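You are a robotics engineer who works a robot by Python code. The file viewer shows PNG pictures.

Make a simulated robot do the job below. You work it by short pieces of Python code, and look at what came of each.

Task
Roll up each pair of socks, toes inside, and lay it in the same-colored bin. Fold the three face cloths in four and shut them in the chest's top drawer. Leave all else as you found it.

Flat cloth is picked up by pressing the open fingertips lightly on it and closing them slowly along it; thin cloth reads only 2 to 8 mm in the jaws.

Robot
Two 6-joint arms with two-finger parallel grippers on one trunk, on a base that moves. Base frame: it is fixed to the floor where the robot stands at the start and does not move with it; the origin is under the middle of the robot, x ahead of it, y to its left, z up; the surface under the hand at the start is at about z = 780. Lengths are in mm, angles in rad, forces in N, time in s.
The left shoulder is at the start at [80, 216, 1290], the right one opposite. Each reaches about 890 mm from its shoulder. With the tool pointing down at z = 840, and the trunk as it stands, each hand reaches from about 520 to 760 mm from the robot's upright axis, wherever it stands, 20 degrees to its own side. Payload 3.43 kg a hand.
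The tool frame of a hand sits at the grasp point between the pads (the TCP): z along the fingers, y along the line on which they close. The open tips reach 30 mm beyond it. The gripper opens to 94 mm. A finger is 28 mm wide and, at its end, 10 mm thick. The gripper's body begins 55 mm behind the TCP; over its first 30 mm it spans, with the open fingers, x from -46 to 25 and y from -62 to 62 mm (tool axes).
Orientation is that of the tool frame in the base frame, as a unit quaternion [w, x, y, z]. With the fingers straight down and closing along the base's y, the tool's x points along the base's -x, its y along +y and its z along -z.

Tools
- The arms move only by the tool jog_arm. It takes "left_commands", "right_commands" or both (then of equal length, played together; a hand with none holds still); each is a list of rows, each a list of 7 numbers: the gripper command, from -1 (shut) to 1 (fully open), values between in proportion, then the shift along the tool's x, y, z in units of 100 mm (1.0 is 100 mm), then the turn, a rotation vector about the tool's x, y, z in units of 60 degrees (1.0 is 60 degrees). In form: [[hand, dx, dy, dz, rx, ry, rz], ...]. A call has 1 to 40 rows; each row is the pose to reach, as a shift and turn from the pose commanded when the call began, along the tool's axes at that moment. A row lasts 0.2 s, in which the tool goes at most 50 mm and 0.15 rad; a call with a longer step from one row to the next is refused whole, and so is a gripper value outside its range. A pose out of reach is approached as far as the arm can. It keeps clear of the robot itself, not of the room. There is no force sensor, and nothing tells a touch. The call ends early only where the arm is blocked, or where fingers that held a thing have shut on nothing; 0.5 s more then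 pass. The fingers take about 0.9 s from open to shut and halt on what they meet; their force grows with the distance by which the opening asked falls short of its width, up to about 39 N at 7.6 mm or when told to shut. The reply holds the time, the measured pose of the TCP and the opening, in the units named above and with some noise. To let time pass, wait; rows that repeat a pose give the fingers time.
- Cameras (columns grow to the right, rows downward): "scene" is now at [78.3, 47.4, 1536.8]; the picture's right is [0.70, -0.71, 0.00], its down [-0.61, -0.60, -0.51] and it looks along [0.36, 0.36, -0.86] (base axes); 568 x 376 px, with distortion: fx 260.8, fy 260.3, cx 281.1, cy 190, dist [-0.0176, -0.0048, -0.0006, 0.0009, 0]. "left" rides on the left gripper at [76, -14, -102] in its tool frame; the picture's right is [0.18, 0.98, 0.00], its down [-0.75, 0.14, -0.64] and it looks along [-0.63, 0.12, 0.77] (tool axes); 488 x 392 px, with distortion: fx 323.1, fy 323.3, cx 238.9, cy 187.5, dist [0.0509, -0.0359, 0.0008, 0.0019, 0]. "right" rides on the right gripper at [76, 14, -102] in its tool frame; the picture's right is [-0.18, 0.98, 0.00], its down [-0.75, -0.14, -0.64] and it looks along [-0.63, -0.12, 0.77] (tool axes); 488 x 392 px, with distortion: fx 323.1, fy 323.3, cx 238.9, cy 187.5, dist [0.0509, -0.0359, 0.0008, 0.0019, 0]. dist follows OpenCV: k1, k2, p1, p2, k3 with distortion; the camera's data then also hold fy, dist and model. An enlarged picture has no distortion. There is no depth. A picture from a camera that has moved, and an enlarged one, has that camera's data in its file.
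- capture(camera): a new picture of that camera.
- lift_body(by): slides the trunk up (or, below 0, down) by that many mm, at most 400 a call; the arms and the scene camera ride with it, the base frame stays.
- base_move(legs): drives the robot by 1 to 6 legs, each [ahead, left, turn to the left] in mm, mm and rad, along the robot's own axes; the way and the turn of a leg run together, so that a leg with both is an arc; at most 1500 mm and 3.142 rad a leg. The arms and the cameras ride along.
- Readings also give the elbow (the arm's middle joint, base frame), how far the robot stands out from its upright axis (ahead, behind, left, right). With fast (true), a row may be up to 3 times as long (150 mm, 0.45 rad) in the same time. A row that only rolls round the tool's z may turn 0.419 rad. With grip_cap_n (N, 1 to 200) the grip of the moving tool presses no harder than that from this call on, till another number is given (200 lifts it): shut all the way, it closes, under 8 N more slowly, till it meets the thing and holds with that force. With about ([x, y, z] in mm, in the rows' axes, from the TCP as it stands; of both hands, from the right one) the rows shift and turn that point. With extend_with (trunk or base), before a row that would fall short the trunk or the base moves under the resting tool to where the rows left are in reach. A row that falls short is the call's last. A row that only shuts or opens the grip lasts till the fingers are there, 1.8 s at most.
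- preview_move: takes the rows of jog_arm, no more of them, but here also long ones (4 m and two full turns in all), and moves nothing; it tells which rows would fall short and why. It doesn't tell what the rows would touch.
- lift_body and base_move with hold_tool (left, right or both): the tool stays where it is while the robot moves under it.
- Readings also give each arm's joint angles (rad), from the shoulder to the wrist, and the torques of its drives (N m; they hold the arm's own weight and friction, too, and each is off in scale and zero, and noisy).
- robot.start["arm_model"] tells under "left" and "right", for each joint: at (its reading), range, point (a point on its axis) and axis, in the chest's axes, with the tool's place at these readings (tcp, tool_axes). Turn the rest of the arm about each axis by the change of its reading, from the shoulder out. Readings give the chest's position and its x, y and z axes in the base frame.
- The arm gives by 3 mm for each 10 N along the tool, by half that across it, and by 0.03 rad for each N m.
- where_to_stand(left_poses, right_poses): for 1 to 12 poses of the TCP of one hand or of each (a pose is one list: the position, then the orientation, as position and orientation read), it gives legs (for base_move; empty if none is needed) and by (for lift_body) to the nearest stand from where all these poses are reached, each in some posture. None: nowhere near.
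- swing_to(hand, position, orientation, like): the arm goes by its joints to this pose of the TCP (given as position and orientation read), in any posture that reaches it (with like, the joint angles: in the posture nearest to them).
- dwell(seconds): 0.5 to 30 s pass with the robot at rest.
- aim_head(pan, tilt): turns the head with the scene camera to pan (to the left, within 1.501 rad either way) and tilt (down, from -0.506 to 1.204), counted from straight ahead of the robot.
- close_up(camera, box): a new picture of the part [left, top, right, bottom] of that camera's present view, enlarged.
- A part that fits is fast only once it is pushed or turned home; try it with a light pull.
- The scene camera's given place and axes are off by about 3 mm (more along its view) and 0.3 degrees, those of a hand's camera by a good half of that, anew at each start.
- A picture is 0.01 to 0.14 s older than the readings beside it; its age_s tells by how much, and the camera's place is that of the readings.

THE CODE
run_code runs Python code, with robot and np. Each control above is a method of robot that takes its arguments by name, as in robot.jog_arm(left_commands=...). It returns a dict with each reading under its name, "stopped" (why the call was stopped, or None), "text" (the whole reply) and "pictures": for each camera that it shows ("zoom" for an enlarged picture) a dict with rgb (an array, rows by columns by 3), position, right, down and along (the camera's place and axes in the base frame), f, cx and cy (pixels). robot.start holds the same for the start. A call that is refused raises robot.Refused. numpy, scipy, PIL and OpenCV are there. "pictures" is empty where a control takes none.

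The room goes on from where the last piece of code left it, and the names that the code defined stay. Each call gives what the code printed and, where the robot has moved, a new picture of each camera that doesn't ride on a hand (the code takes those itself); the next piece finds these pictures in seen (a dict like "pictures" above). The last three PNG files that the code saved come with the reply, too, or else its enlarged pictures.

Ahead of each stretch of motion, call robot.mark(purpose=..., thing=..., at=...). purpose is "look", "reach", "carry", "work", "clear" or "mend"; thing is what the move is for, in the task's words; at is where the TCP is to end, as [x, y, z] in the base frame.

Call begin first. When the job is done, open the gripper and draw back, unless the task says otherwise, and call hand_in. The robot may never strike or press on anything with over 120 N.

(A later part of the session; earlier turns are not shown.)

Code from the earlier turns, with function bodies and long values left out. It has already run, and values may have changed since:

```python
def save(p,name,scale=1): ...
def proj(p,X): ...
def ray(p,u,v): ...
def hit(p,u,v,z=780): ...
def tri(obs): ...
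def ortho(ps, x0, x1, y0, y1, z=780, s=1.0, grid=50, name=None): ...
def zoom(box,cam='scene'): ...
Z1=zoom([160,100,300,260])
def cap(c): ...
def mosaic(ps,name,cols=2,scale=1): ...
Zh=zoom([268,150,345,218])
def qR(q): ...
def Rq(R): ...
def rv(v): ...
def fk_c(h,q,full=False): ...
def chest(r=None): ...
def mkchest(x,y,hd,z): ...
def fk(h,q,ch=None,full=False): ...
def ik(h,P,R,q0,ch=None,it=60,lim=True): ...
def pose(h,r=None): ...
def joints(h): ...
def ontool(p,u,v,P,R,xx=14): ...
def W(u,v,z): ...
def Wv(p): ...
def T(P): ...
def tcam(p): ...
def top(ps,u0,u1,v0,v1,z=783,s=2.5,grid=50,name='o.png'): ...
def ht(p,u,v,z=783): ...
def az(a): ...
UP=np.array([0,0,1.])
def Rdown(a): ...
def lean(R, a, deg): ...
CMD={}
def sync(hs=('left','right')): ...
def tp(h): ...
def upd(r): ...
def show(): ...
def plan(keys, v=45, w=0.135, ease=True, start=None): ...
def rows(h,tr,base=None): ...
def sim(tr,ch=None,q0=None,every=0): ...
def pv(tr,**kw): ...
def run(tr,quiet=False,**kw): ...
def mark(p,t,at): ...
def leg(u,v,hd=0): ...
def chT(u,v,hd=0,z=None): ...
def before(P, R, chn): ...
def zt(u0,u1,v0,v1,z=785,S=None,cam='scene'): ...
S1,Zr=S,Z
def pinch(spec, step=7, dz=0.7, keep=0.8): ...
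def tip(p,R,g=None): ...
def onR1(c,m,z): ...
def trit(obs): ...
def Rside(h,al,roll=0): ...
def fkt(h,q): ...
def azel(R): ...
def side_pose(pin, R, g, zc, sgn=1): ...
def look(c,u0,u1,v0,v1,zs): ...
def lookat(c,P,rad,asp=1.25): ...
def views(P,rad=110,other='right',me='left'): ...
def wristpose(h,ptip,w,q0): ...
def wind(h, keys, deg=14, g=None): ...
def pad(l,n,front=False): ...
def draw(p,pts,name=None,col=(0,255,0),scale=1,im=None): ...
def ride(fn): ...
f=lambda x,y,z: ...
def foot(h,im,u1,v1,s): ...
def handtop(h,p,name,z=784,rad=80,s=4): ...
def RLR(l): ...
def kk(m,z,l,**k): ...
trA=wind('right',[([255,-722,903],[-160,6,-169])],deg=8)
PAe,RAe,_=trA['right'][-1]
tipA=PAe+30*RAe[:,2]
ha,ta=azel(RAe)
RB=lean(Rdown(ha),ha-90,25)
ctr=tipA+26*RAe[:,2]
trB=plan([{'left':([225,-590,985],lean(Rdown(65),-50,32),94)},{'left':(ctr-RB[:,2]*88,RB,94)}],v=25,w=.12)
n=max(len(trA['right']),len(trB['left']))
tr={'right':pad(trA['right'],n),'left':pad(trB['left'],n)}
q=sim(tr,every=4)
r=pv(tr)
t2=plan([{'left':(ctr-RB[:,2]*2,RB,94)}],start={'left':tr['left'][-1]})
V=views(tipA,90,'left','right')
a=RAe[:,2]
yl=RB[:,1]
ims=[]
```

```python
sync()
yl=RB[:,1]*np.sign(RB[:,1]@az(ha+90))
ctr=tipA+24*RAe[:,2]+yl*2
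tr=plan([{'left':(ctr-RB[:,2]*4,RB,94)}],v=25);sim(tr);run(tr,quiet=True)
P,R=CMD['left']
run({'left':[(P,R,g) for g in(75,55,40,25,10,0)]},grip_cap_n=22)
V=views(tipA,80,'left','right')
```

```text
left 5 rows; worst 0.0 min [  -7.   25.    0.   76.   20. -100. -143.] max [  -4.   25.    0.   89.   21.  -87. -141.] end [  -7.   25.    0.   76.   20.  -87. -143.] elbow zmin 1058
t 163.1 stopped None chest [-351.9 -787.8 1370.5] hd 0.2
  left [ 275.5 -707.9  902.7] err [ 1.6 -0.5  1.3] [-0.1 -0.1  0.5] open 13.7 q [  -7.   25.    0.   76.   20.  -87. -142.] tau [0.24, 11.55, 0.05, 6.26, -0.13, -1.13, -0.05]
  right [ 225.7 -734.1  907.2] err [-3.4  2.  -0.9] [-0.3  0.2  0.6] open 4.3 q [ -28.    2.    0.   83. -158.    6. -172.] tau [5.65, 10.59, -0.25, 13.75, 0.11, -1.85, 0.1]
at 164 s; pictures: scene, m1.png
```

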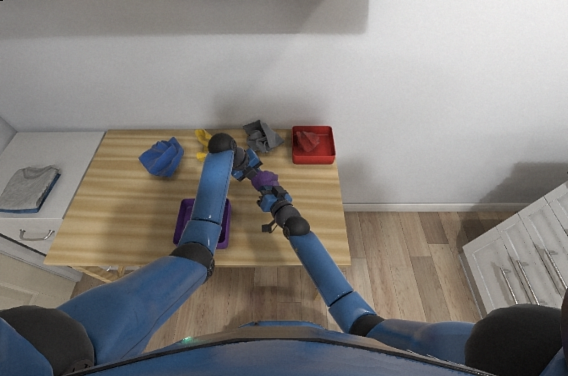

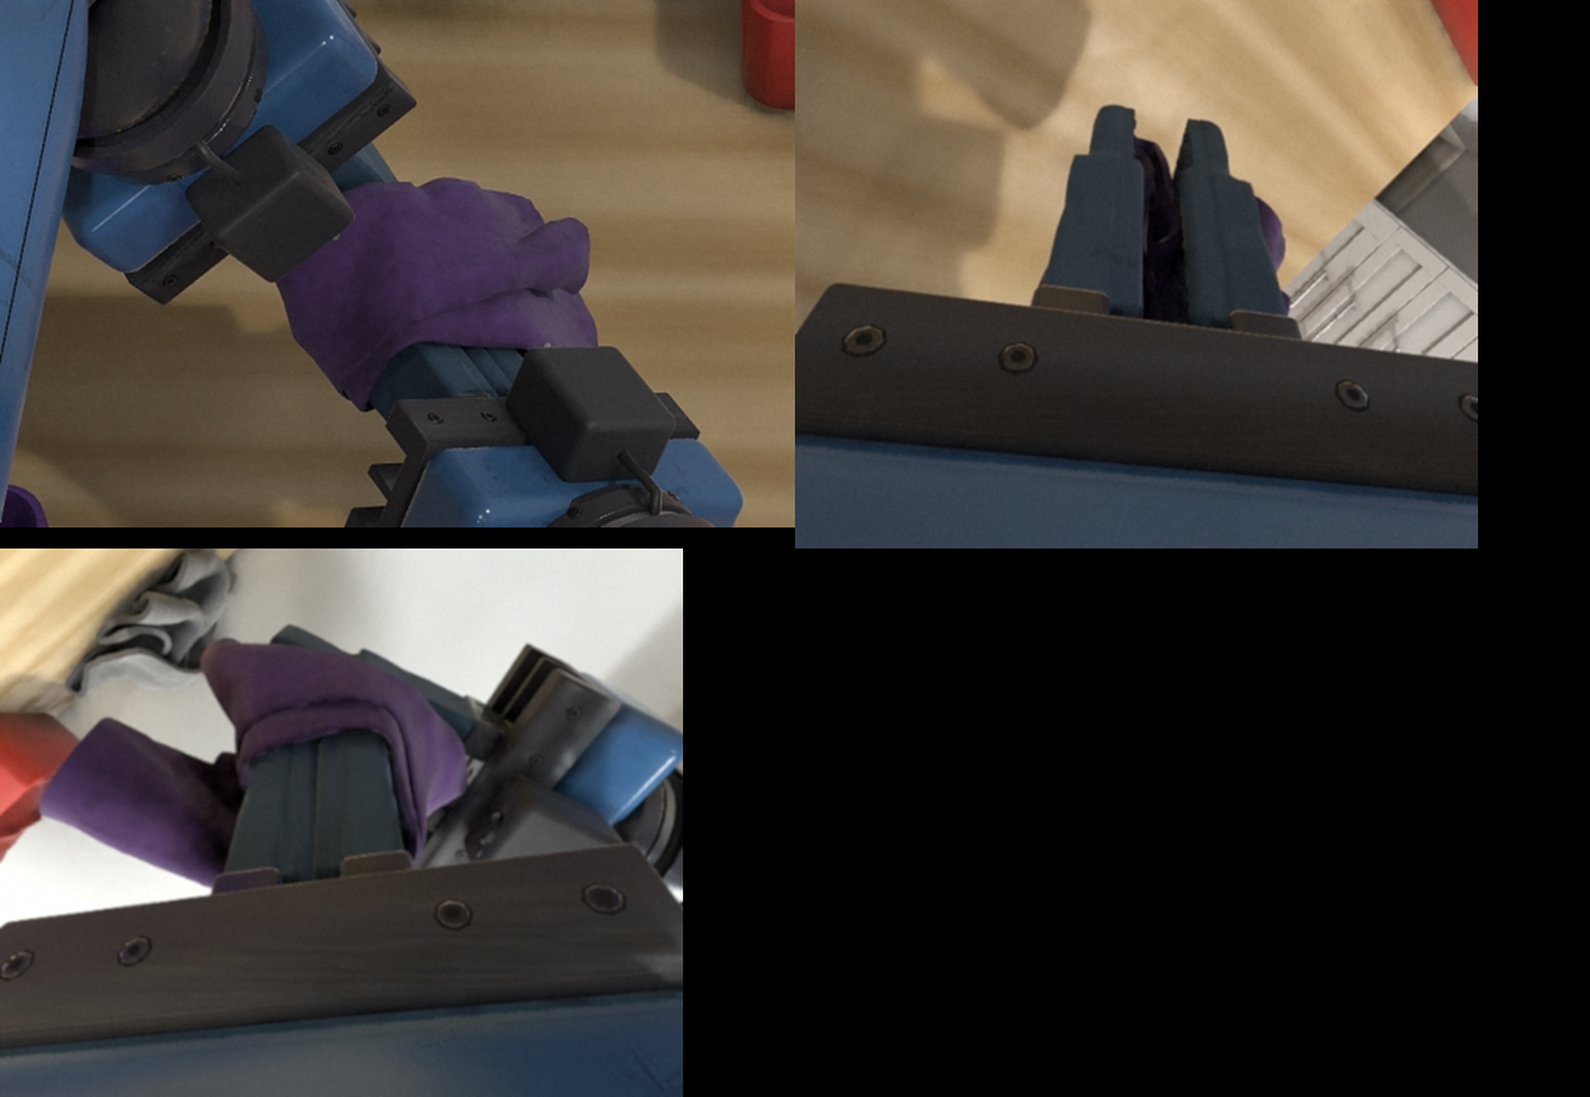

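```python
P,R=CMD['right'];t0=P+30*R[:,2]
mark('clear','roll of purple socks',P-R[:,2]*80)
t1={'right':[(P-R[:,2]*2,R,12),(P-R[:,2]*4,R,12)]}
run(t1,quiet=True)
tr=wind('right',[(t0-R[:,2]*30,[-158,9,-168]),(t0-R[:,2]*85,[-155,16,-168])],deg=3.2)
sim(tr);run(tr)
V=views(tipA,80,'left','right')
```

```text
wind 11 rows; az,el [(30.0, 11.0), (30.0, 11.0), (31.0, 12.0), (32.0, 14.0)] end q [ -25.  -11.    0.  101. -155.   16. -168.]
right 11 rows; worst 0.0 min [ -27.  -11.    0.   84. -159.    7. -170.] max [ -25.    1.    0.  101. -155.   16. -168.] end [ -25.  -11.    0.  101. -155.   16. -168.] elbow zmin 1006
t 167.2 stopped None chest [-351.9 -787.9 1370.5] hd 0.2
  left [ 273.8 -707.4  901.5] err [-0.  -0.1  0.1] [0. 0. 0.] open 11.3 q [  -7.   25.    0.   76.   20.  -87. -143.] tau [-0.1, 16.38, 0.03, 7.81, 0.34, 0.35, 0.04]
  right [ 157.2 -778.3  926.1] err [-0.1 -0.2  0.7] [-0.1 -0.1 -0.1] open 12.1 q [ -25.  -11.    0.  102. -156.   16. -167.] tau [-0.56, 4.75, -0.28, 11.19, 0.07, -0.82, 0.08]
at 167 s; pictures: scene, m1.png
```

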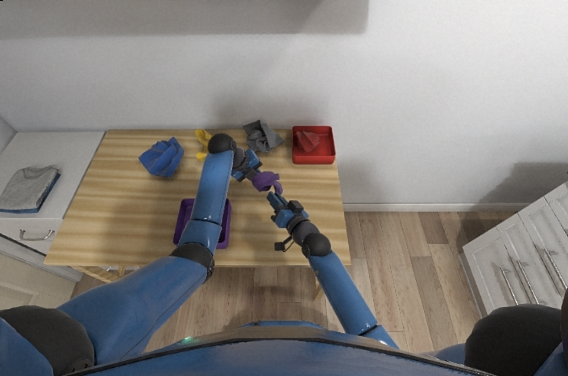

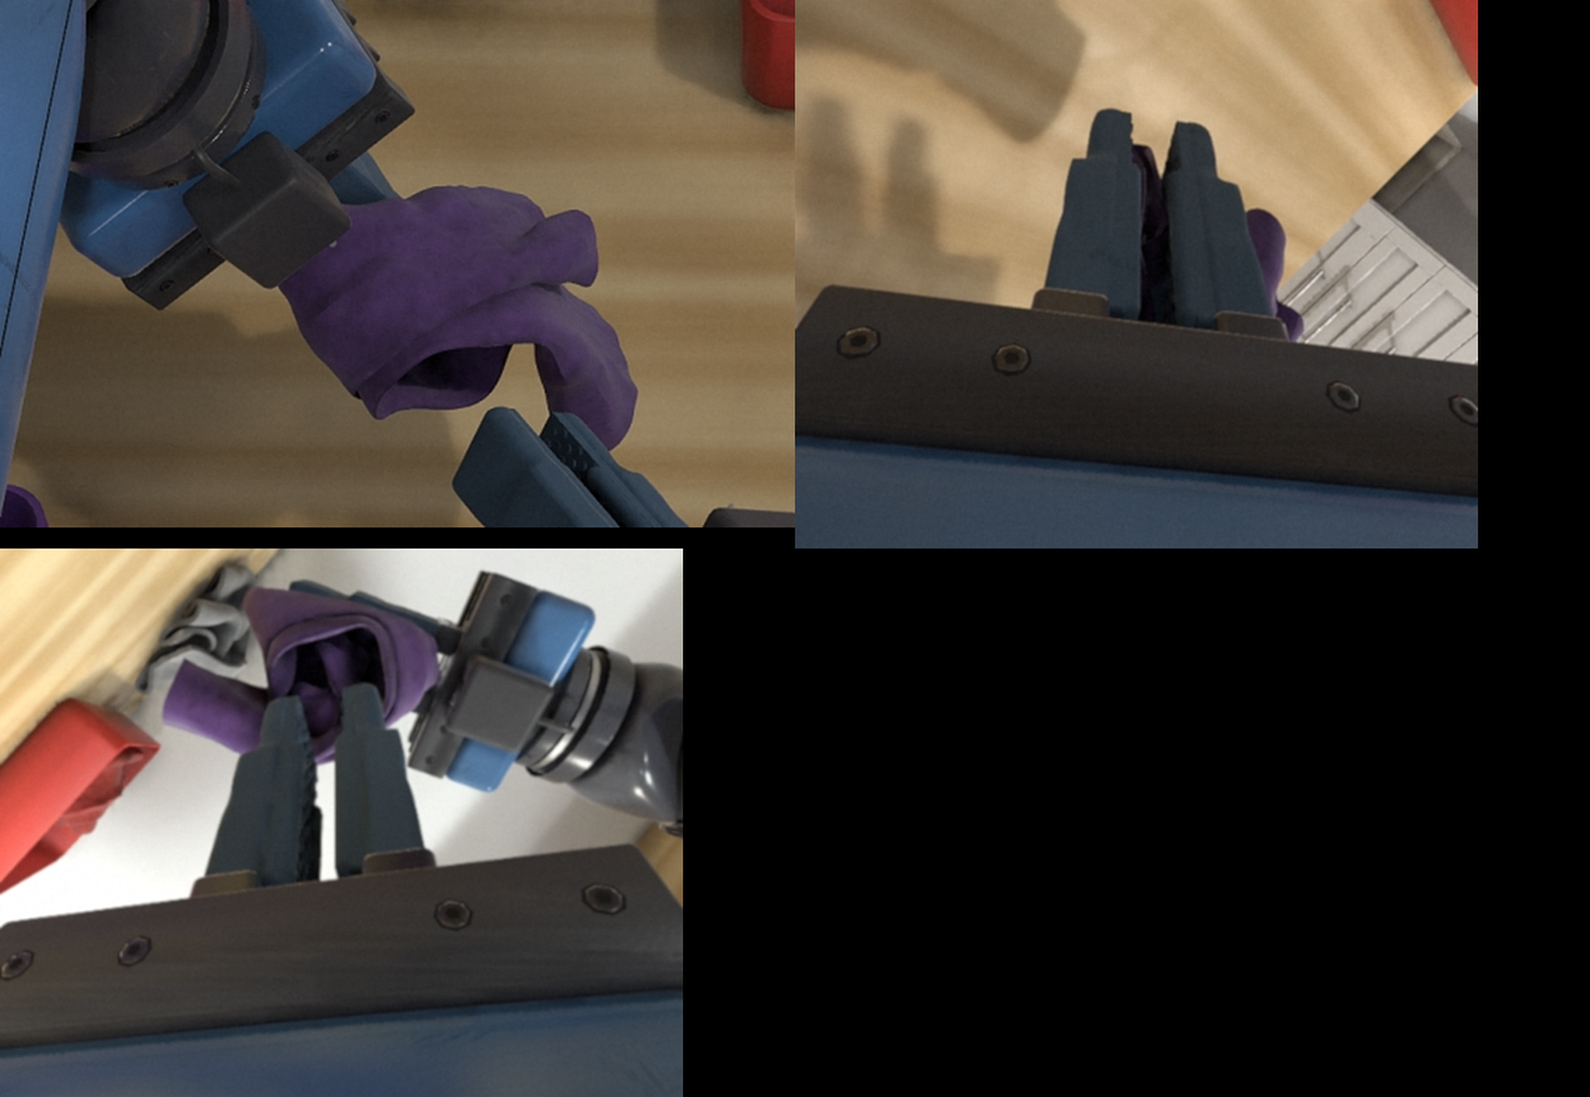

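```python
a=lookat('scene',tipA,70);b=lookat('right',tipA,70);Zb2=zt(40,230,-620,-430,z=[780,840])
mosaic([a,b,Zb2],'m1.png',2,1.4);V=(a,b)
print(hit(Zr,0,0))
top([S1,Z1,Zh],20,260,-640,-400,z=837,s=3,grid=20);
```

```text
[804.2 449.8 780. ]
at 167 s; pictures: m1.png, o.png
```

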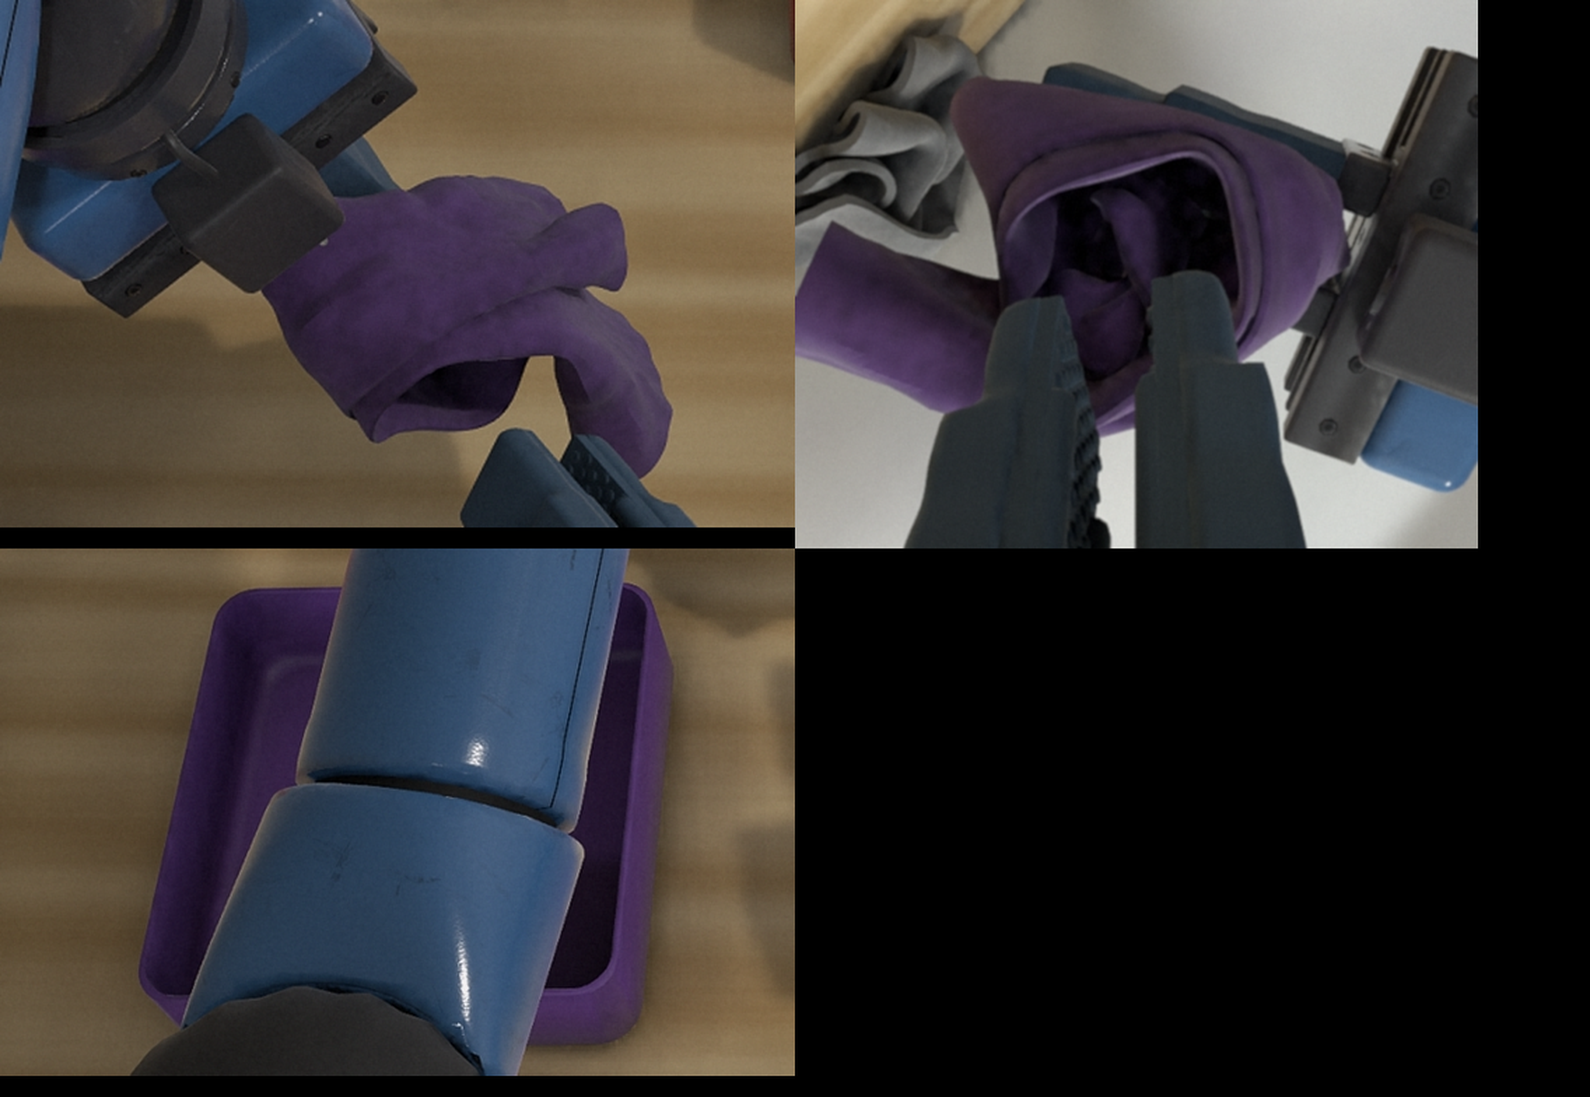

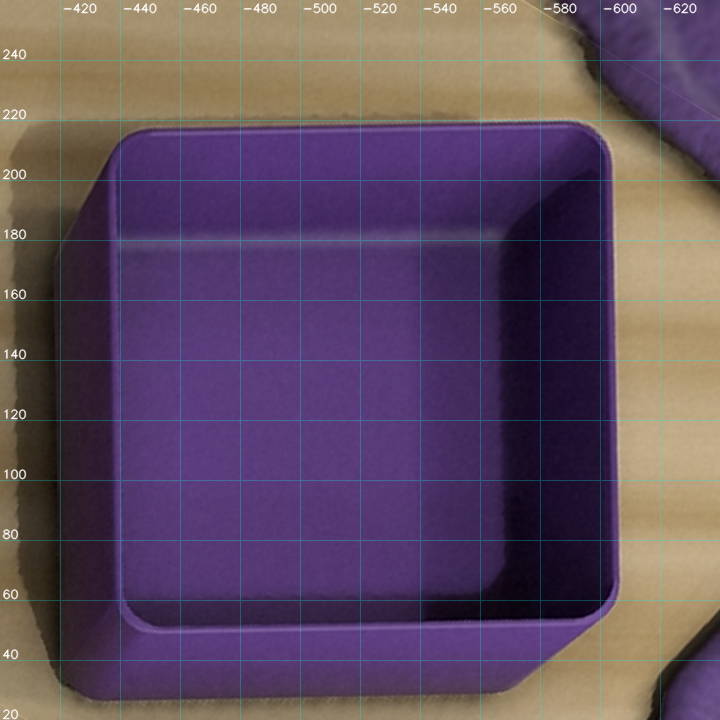

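```python
sync()
def RBl(l): return lean(Rdown(0),-90,l)   # l>0: hand leans to the left
def axp(u,v,z,l): R=RBl(l);return (np.array([u,v,z])-4*R[:,2],R,0)
tA=wind('right',[([175,-830,940],[-110,-3,-150]),([190,-900,965],[-45,-22,-120]),([200,-960,975],[0,-55,-95])],deg=14,g=70)
tB=plan([{'left':([240,-640,935],lean(Rdown(18),-72,8),0)},{'left':axp(195,-530,905,-28)},{'left':axp(188,-492,872,-42)}],v=25,w=.1)
n=max(len(tA['right']),len(tB['left']))
tr={'right':pad(tA['right'],n),'left':pad(tB['left'],n)}
q=sim(tr);r=pv(tr,fast=True)
t2=plan([{'left':axp(188,-492,826,-42)},{'left':axp(178,-525,818,-22)},{'left':axp(165,-570,816,15)}],start={'left':tr['left'][-1]});sim(t2,q0=q)
if 'every row' in r['text']:
    mark('carry','roll of purple socks',[165,-570,820]);run(tr,fast=True)
V=views([150,-500,850],90,'left','right')
```

```text
wind 20 rows; az,el [(31.0, 12.0), (23.0, 4.0), (15.0, 3.0), (8.0, 6.0), (4.0, 12.0), (2.0, 21.0), (4.0, 30.0)] end q [ -5. -11.   0. 124.  -0. -55. -95.]
right 20 rows; worst 0.0 min [ -24.  -18.    0.  102. -151.  -55. -166.] max [ -5. -11.   0. 124.   0.  14. -95.] end [ -5. -11.   0. 124.   0. -55. -95.] elbow zmin 1008
left 20 rows; worst 48.7 min [  -7.   18.    0.   78.  -42. -111. -172.] max [  -5.   26.    0.   87.   19.  -90. -144.] end [  -7.   18.    0.   78.  -42.  -99. -172.] elbow zmin 1036
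left hand would fall short: row 9, 10, 11, 12, 13, 14, 15, 16, 17, 18, 19, 20 (row 9: joint 6 at its end (1 is at the shoulder); short by 8.0 mm and 0.052 rad; another posture of the arm reaches the last pose; with extend_with the robot looks for a place from which the rows are in reach)
left 10 rows; worst 72.5 min [  -7.   14.    0.   69.  -42.  -97. -172.] max [   7.   18.    0.   83.   15.  -92. -172.] end [   7.   14.    0.   81.   15.  -97. -172.] elbow zmin 1027
at 167 s; pictures: scene, m1.png
```

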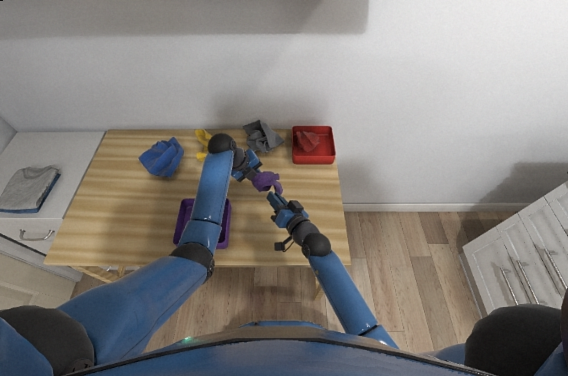

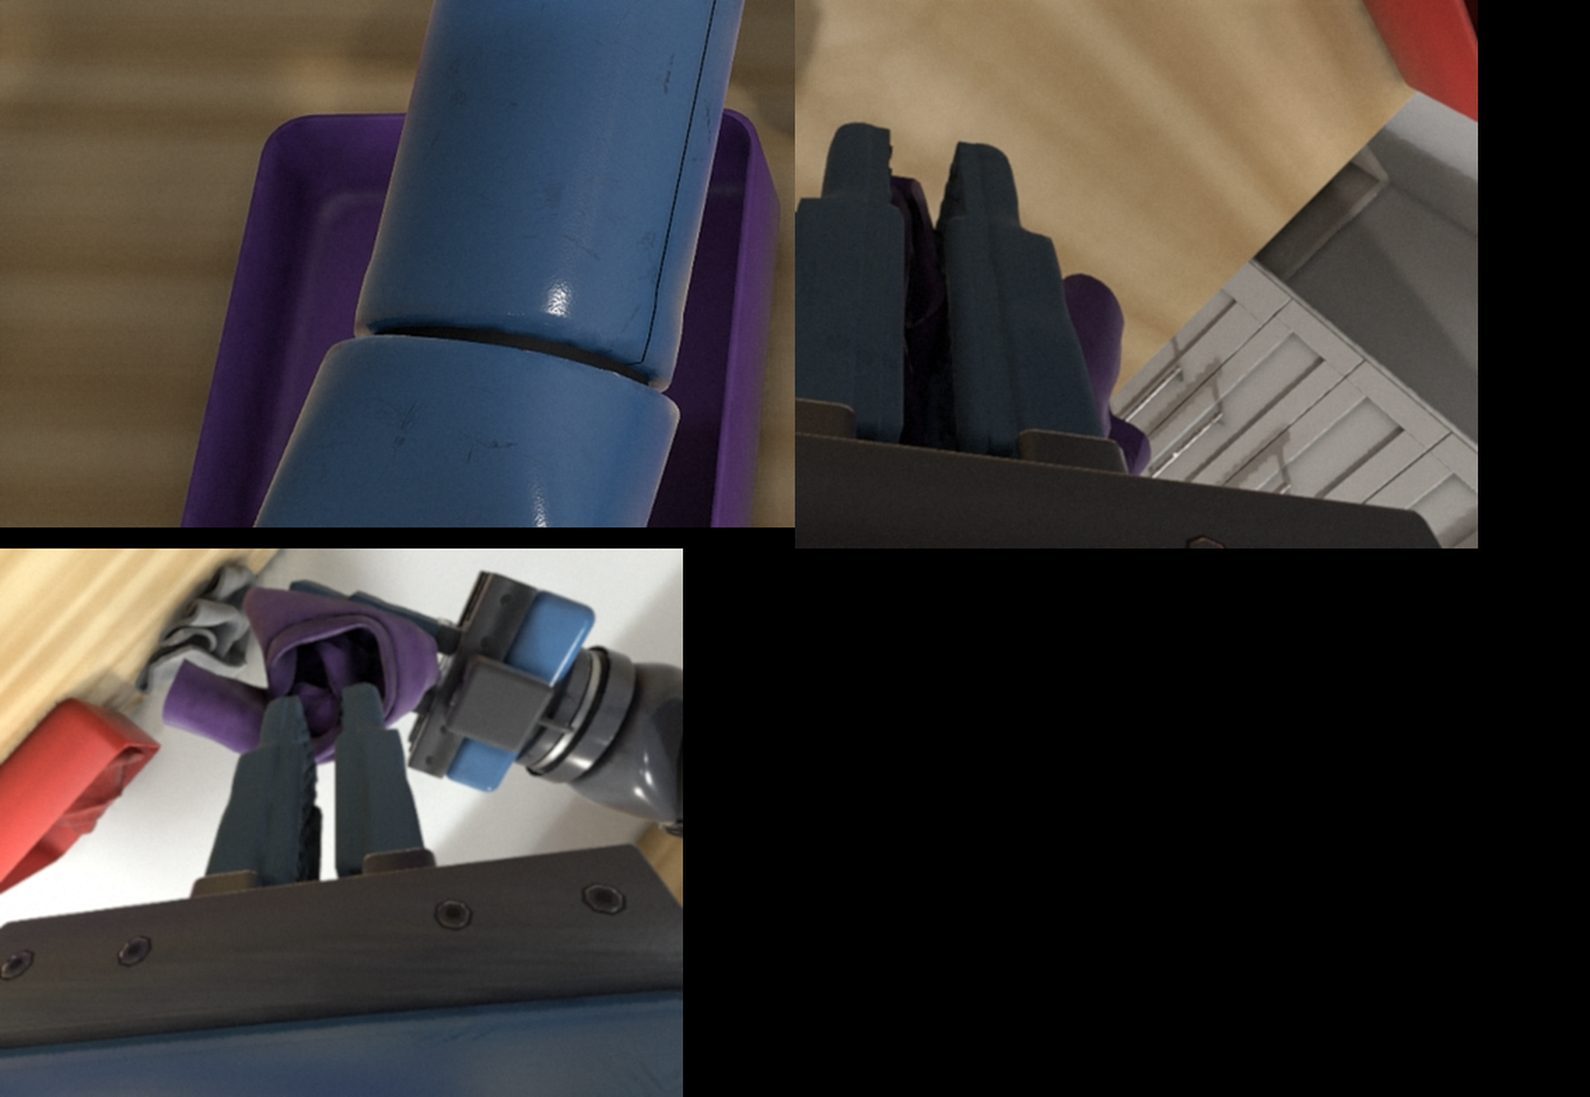

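```python
def RBl(l): return lean(Rdown(22),-68,l)
tB=plan([{'left':([235,-640,935],lean(Rdown(26),-64,8),0)},{'left':axp(172,-525,905,-28)},{'left':axp(156,-486,872,-42)}],v=25,w=.1)
n=max(len(tA['right']),len(tB['left']))
tr={'right':pad(tA['right'],n),'left':pad(tB['left'],n)}
q=sim(tr);r=pv(tr,fast=True)
t2=plan([{'left':axp(156,-486,826,-42)},{'left':axp(156,-518,818,-22)},{'left':axp(158,-556,816,15)}],start={'left':tr['left'][-1]});sim(t2,q0=q)
def body(P,R):
    pts=[P+R@np.array([x,y,z]) for x in np.linspace(-46,25,6) for y in np.linspace(-62,62,9) for z in(-55,-70,-85,-100,-120)]
    return np.array(pts)
def rimclear(tr,u0,u1,v0,v1,zr=838):
    m=1e9
    for P,R,g in tr:
        b=body(P,R);out=(b[:,0]<u0+4)|(b[:,0]>u1-4)|(b[:,1]<v0+4)|(b[:,1]>v1-4)
        if out.any():m=min(m,b[out][:,2].min()-zr)
    return m
print(rimclear(t2['left'],52,220,-609,-441))
if 'every row' in r['text']:
    mark('carry','roll of purple socks',[158,-556,820]);run(tr,fast=True)
V=views([130,-500,850],90,'left','right')
```

```text
right 20 rows; worst 0.0 min [ -24.  -18.    0.  102. -151.  -55. -166.] max [ -5. -11.   0. 124.   0.  14. -95.] end [ -5. -11.   0. 124.   0. -55. -95.] elbow zmin 1008
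left 20 rows; worst 6.7 min [  -6.   21.    0.   73.  -39. -115. -163.] max [  -5.   25.    0.   87.   18.  -90. -143.] end [  -5.   21.    0.   73.  -39. -110. -161.] elbow zmin 1045
left hand would fall short: row 10 (row 10: joint 5 at its end (1 is at the shoulder); short by 19.0 mm and 0.105 rad; another posture of the arm reaches the last pose; with extend_with the robot looks for a place from which the rows are in reach)
left 10 rows; worst 0.0 min [  -5.    9.    0.   65.  -38. -106. -166.] max [   9.   21.    0.   87.   15.  -93. -156.] end [   9.    9.    0.   87.   15.  -93. -166.] elbow zmin 1019
8.118276736953817
at 167 s; pictures: scene, m1.png
```

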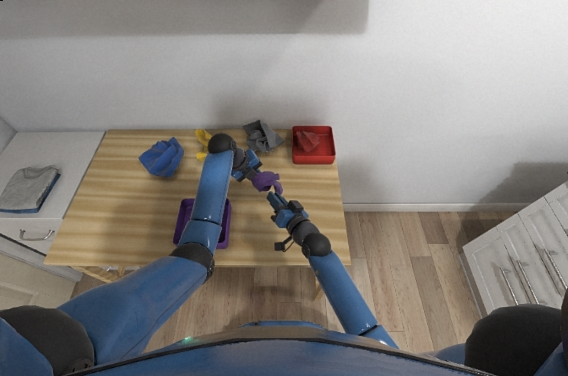

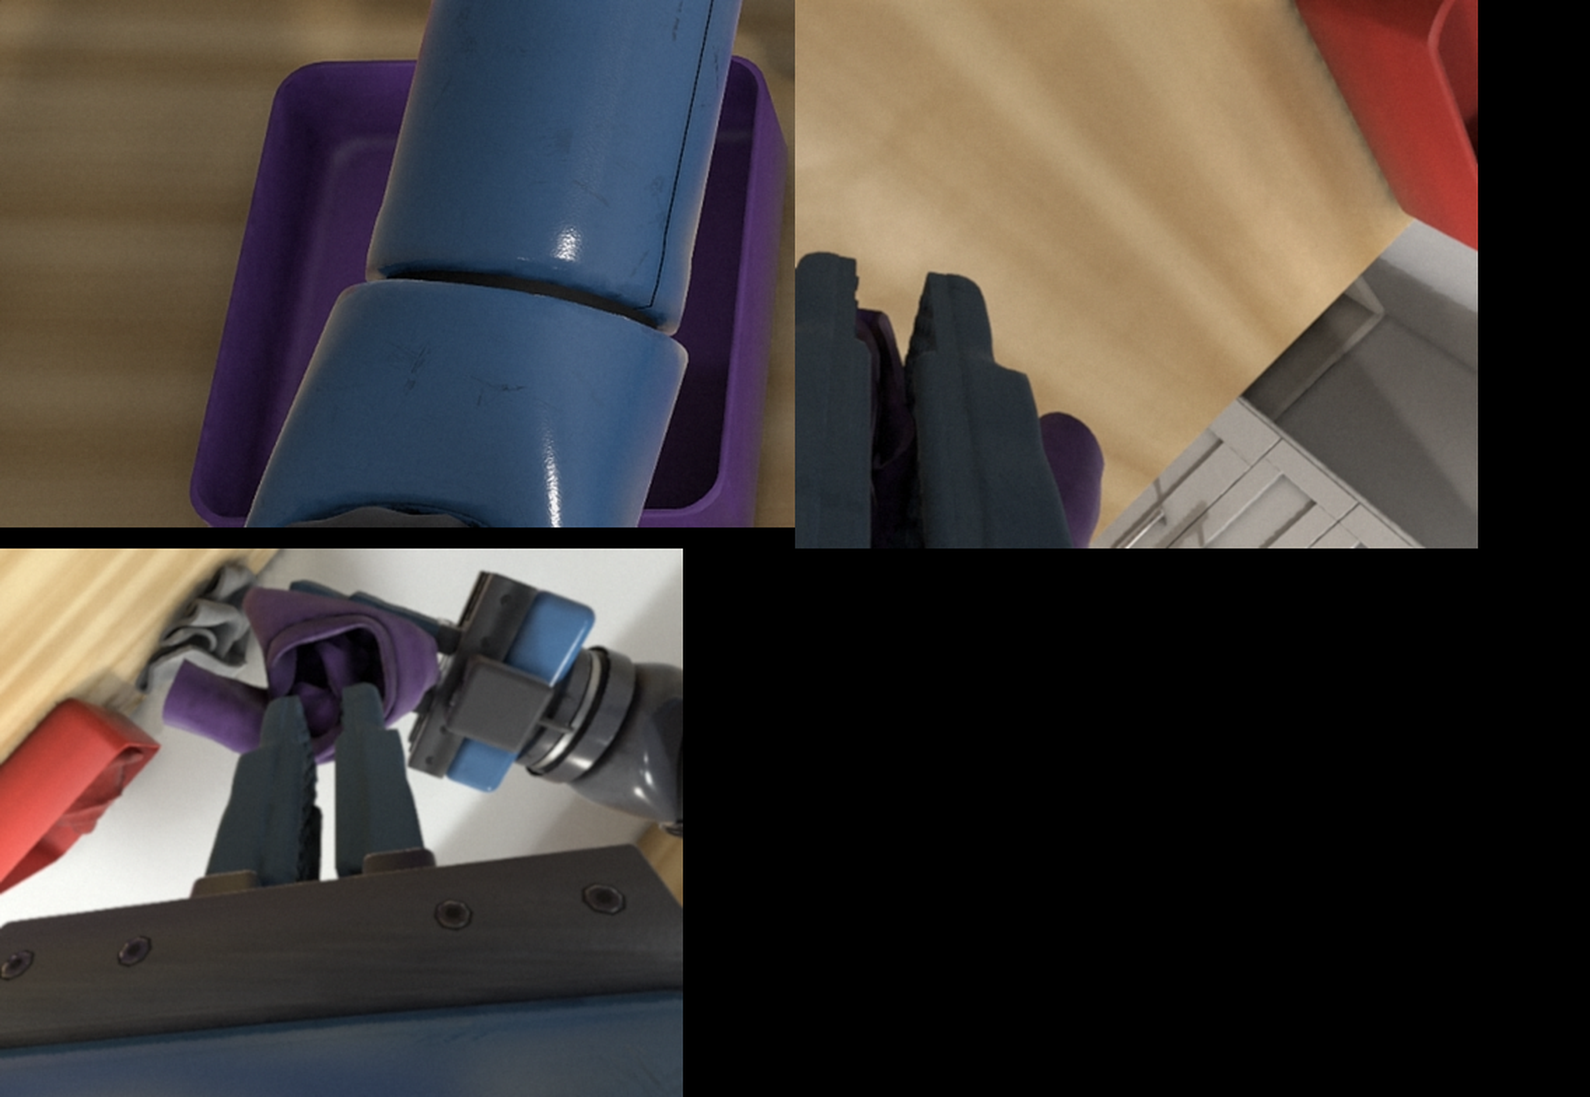

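```python
tA=wind('right',[([175,-830,940],[-110,-3,-150]),([180,-870,955],[-40,-25,-120]),([150,-830,945],[30,-75,-80])],deg=16,g=90)
P1_,R1_,_=axp(178,-530,905,-25)
tB=plan([{'left':([235,-640,925],lean(lean(Rdown(26),-64,8),10,8),0)},{'left':(P1_,lean(R1_,10,7),0)},{'left':axp(156,-486,872,-42)}],v=22,w=.09)
n=max(len(tA['right']),len(tB['left']))
tr={'right':pad(tA['right'],n),'left':pad(tB['left'],n)}
q=sim(tr);r=pv(tr,fast=True)
if 'every row' in r['text']:
    mark('carry','roll of purple socks',[158,-556,820]);run(tr,fast=True)
a=lookat('scene',[130,-500,850],90);b=lookat('right',[130,-500,850],90);c=cap('left');mosaic([a,b,c],'m1.png',2,1.4)
```

```text
wind 21 rows; az,el [(31.0, 12.0), (21.0, 4.0), (13.0, 4.0), (8.0, 10.0), (10.0, 20.0), (19.0, 31.0), (36.0, 39.0)] end q [ -8.  -6.   0. 119.  30. -75. -80.]
right 21 rows; worst 0.0 min [ -25.  -18.    0.  102. -150.  -75. -165.] max [ -8.  -6.   0. 123.  30.  13. -80.] end [ -8.  -6.   0. 119.  30. -75. -80.] elbow zmin 1006
left 21 rows; worst 0.0 min [  -7.   18.    0.   73.  -39. -111. -162.] max [  -5.   25.    0.   92.   18.  -89. -143.] end [  -5.   21.    0.   73.  -39. -110. -161.] elbow zmin 1038
every row is in reach
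t 171.9 stopped None chest [-352.  -787.8 1370.5] hd 0.2
  left [ 156.7 -488.3  874.4] err [-0.3  0.2 -0.6] [-0.1 -0.   0.1] open 10.9 q [  -5.   21.    0.   73.  -39. -111. -162.] tau [-0.11, 14.41, -0.03, 6.94, -0.88, -0.21, 0.08]
  right [ 134.4 -845.8  964.1] err [-0.6  1.  -0.7] [ 0.  -0.1 -0.1] open 89.3 q [ -8.  -6.   0. 119.  30. -75. -80.] tau [0.3, 6.13, -0.07, 9.82, 0.73, 0.59, -0.02]
at 172 s; pictures: scene, m1.png
```

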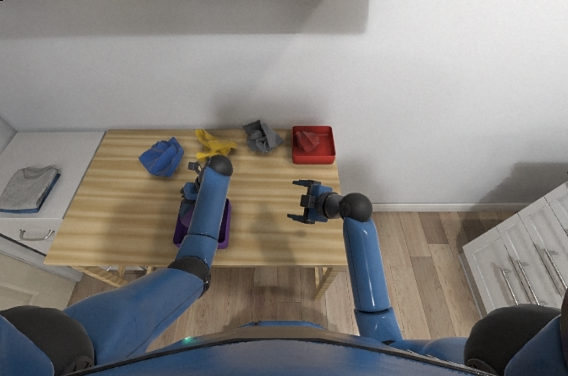

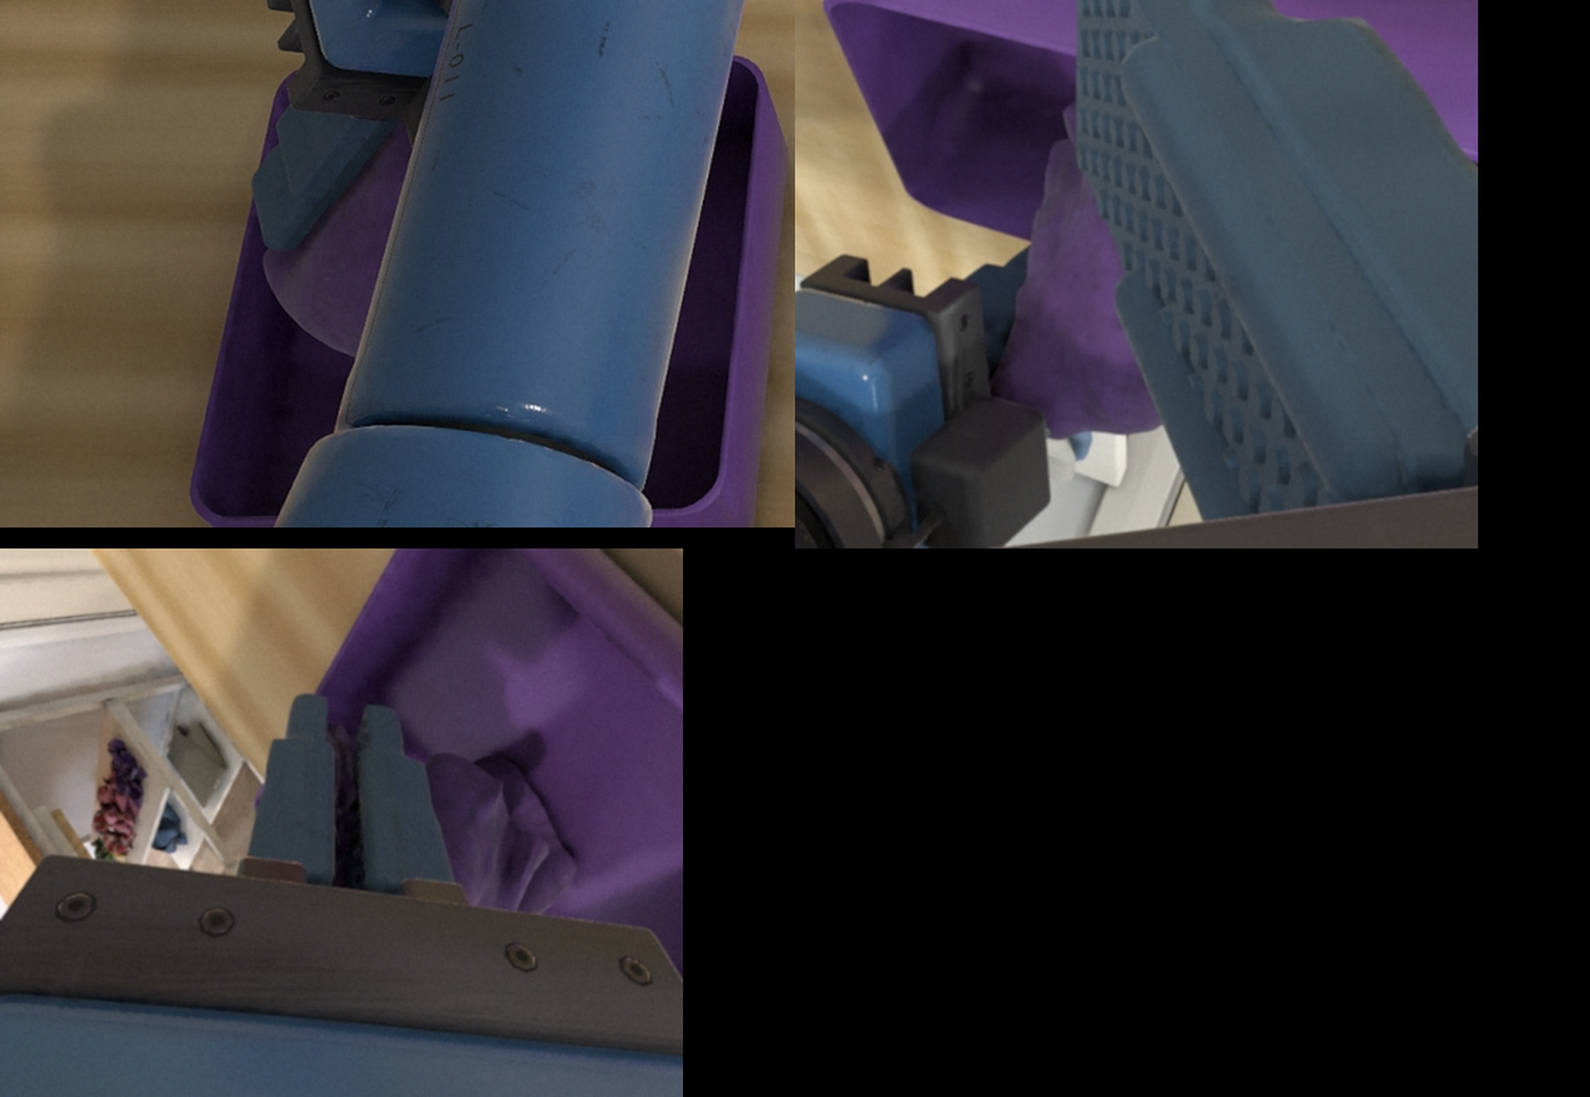

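```python
sync()
t2=plan([{'left':axp(156,-488,845,-42)},{'left':axp(156,-500,826,-40)},{'left':axp(156,-526,818,-22)},{'left':axp(158,-556,817,15)}],v=14,w=.11)
print(rimclear(t2['left'],52,220,-609,-441));sim(t2)
run(t2)
a=lookat('scene',[130,-550,820],90);b=lookat('right',[130,-550,830],90);c=cap('left');mosaic([a,b,c],'m1.png',2,1.4)
```

```text
2.717367060652691
left 14 rows; worst 0.0 min [  -6.    9.    0.   64.  -39. -109. -166.] max [   9.   22.    0.   87.   15.  -93. -155.] end [   9.    9.    0.   87.   15.  -93. -166.] elbow zmin 1019
t 177.9 stopped None chest [-352.2 -787.8 1370.5] hd 0.2
  left [ 157.5 -555.4  820.7] err [-0.1 -0.3 -0.2] [ 0.3 -0.1 -0.3] open 11.3 q [   9.    9.    0.   87.   14.  -93. -166.] tau [0.06, 11.01, -0.01, 6.67, 0.35, 0.13, 0.03]
  right [ 135.  -846.   963.9] err [ 0.6 -0.2 -0.2] [ 0.1  0.1 -0. ] open 89.3 q [ -8.  -6.   0. 119.  30. -75. -80.] tau [-0.24, 5.63, -0.33, 10.2, 0.65, 0.54, 0.05]
at 178 s; pictures: scene, m1.png
```

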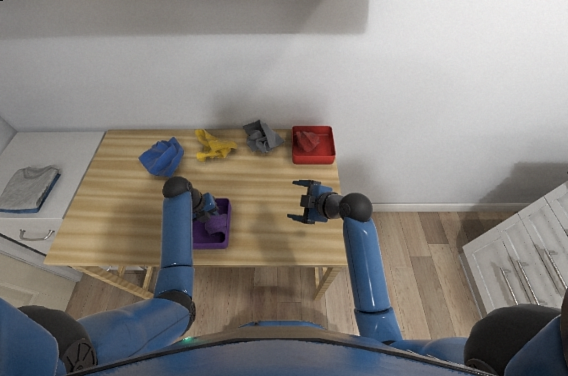

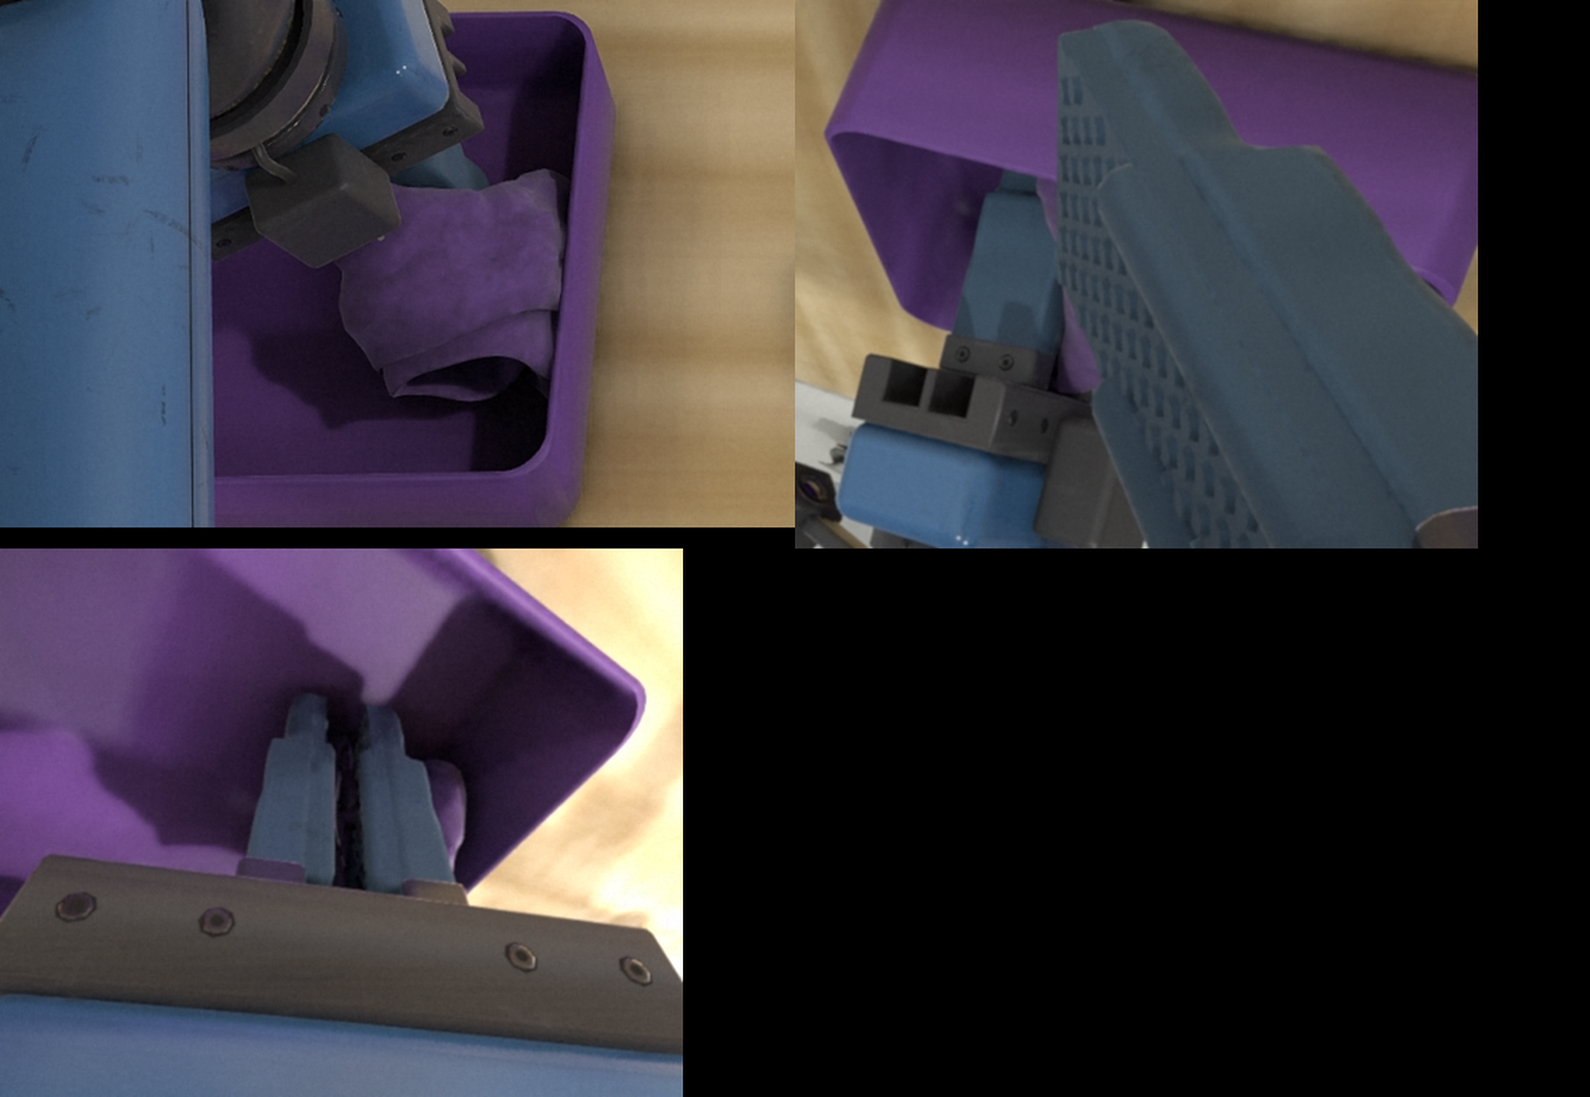

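```python
t2=plan([{'left':axp(158,-562,817,-14)}],v=14,w=.11);print(rimclear(t2['left'],52,220,-609,-441))
run(t2,quiet=True)
P,R=CMD['left'];ax_=az(22)
mark('clear','roll of purple socks',[230,-520,930])
keys=[{'left':(P,R,36),'n':3.5},{'left':(P+ax_*24+UP*1,R,38),'n':2.5},{'left':(P+ax_*26+UP*60,R,40),'n':2},{'left':([235,-470,940],lean(Rdown(35),0,12),60)}]
tr=plan(keys,v=40);print(rimclear(tr['left'],52,220,-609,-441));sim(tr);run(tr,grip_cap_n=200)
a=lookat('scene',[130,-560,810],75);b=lookat('left',[130,-560,810],75);mosaic([a,b],'m1.png',2,1.4)
top([a],40,230,-630,-440,z=812,s=4,grid=20);
```

```text
21.248290323104357
21.248290323104357
left 13 rows; worst 0.0 min [  -5.   15.    0.   74.  -13. -109. -158.] max [  12.   22.    0.   93.    3.  -99. -155.] end [  12.   22.    0.   92.    3. -102. -157.] elbow zmin 1031
t 183.1 stopped None chest [-352.1 -788.1 1370.5] hd 0.2
  left [ 234.8 -470.6  939.5] err [-0.2 -0.6 -0.5] [-0.2  0.1  0.2] open 60.1 q [  12.   22.    0.   92.    3. -102. -156.] tau [-0.5, 14.6, 0.04, 7.63, -0.11, 0.37, 0.09]
  right [ 135.  -846.2  963.8] err [ 0.6 -0.4 -0.3] [ 0.1  0.1 -0. ] open 89.3 q [ -8.  -6.   0. 119.  30. -75. -80.] tau [-0.11, 5.77, -0.14, 10.5, 0.63, 0.58, 0.03]
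at 183 s; pictures: scene, m1.png, o.png
```

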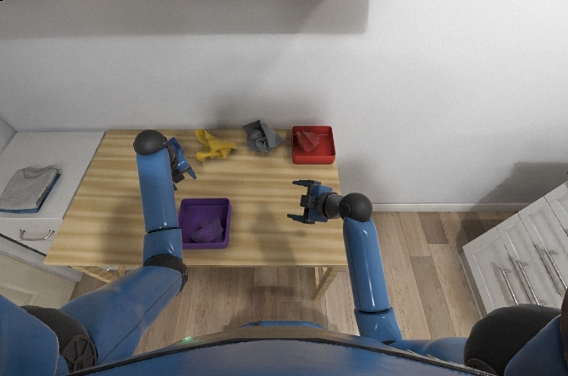

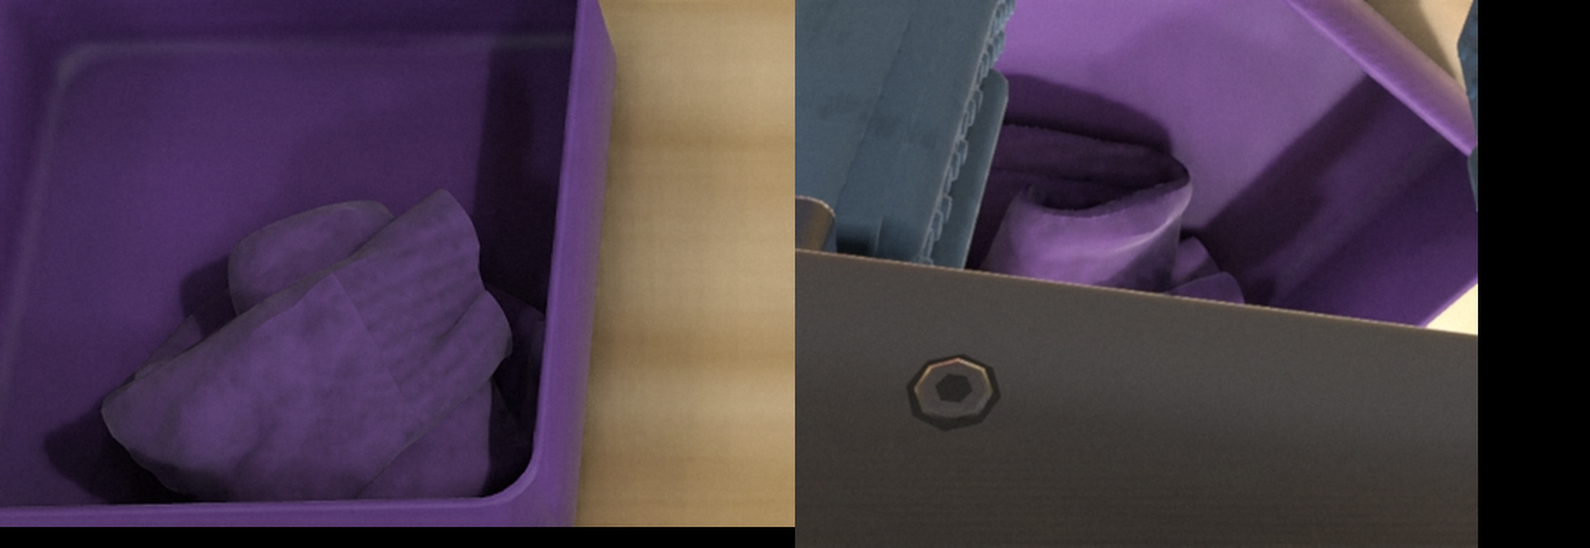

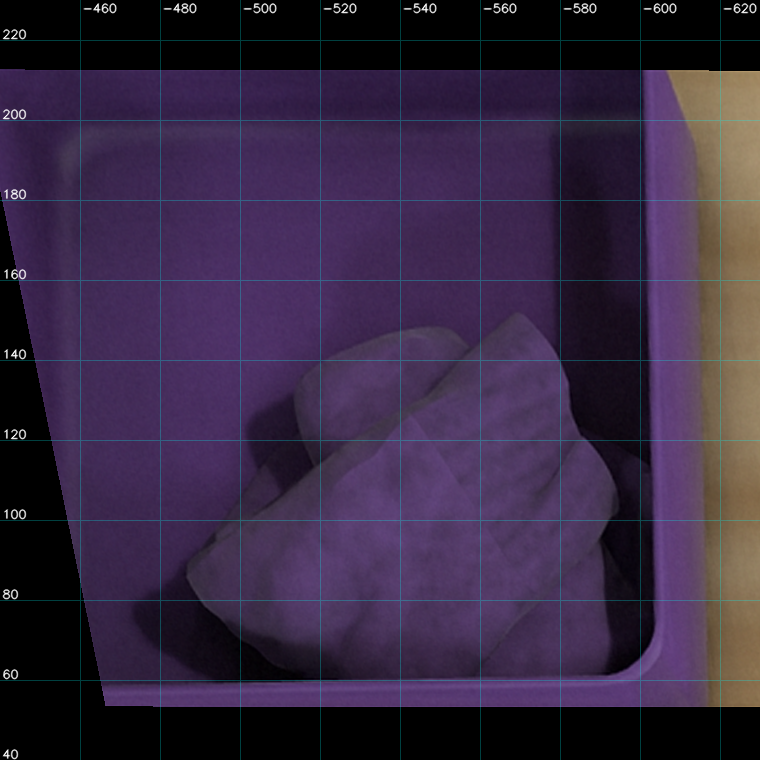

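```python
sync()
mark('mend','roll of purple socks',[135,-530,880])
tr=plan([{'left':([175,-505,905],lean(Rdown(38),0,5),66)},{'left':([138,-530,880],Rdown(40),70)}],v=35)
sim(tr);run(tr)
b=lookat('left',[125,-540,805],70);a=lookat('scene',[120,-550,810],75);mosaic([a,b],'m1.png',2,1.4)
def bright(p,g=.55):
    q=dict(p);q['rgb']=(255*(p['rgb']/255.)**g).astype(np.uint8);return q
mosaic([bright(a),bright(b)],'m1.png',2,1.4)
im=handtop('left',bright(cap('left')),'o.png',z=805,rad=90)
```

```text
left 5 rows; worst 0.0 min [   6.   10.    0.   93.    0. -108. -155.] max [  12.   20.    0.   98.    2. -103. -146.] end [   6.   10.    0.   98.    0. -108. -146.] elbow zmin 1020
t 185.3 stopped None chest [-352.  -787.8 1370.5] hd 0.2
  left [ 138.1 -529.4  880.2] err [0.1 0.6 0.2] [ 0.2 -0.3 -0.2] open 70.2 q [   6.   10.    0.   99.   -0. -108. -146.] tau [-0.11, 11.82, 0.0, 7.48, -0.07, 0.02, 0.08]
  right [ 135.1 -845.9  963.8] err [0.1 0.3 0. ] [0. 0. 0.] open 89.3 q [ -8.  -6.   0. 119.  30. -75. -80.] tau [-0.03, 5.85, -0.19, 10.31, 0.62, 0.53, 0.04]
at 185 s; pictures: scene, m1.png, o.png
```

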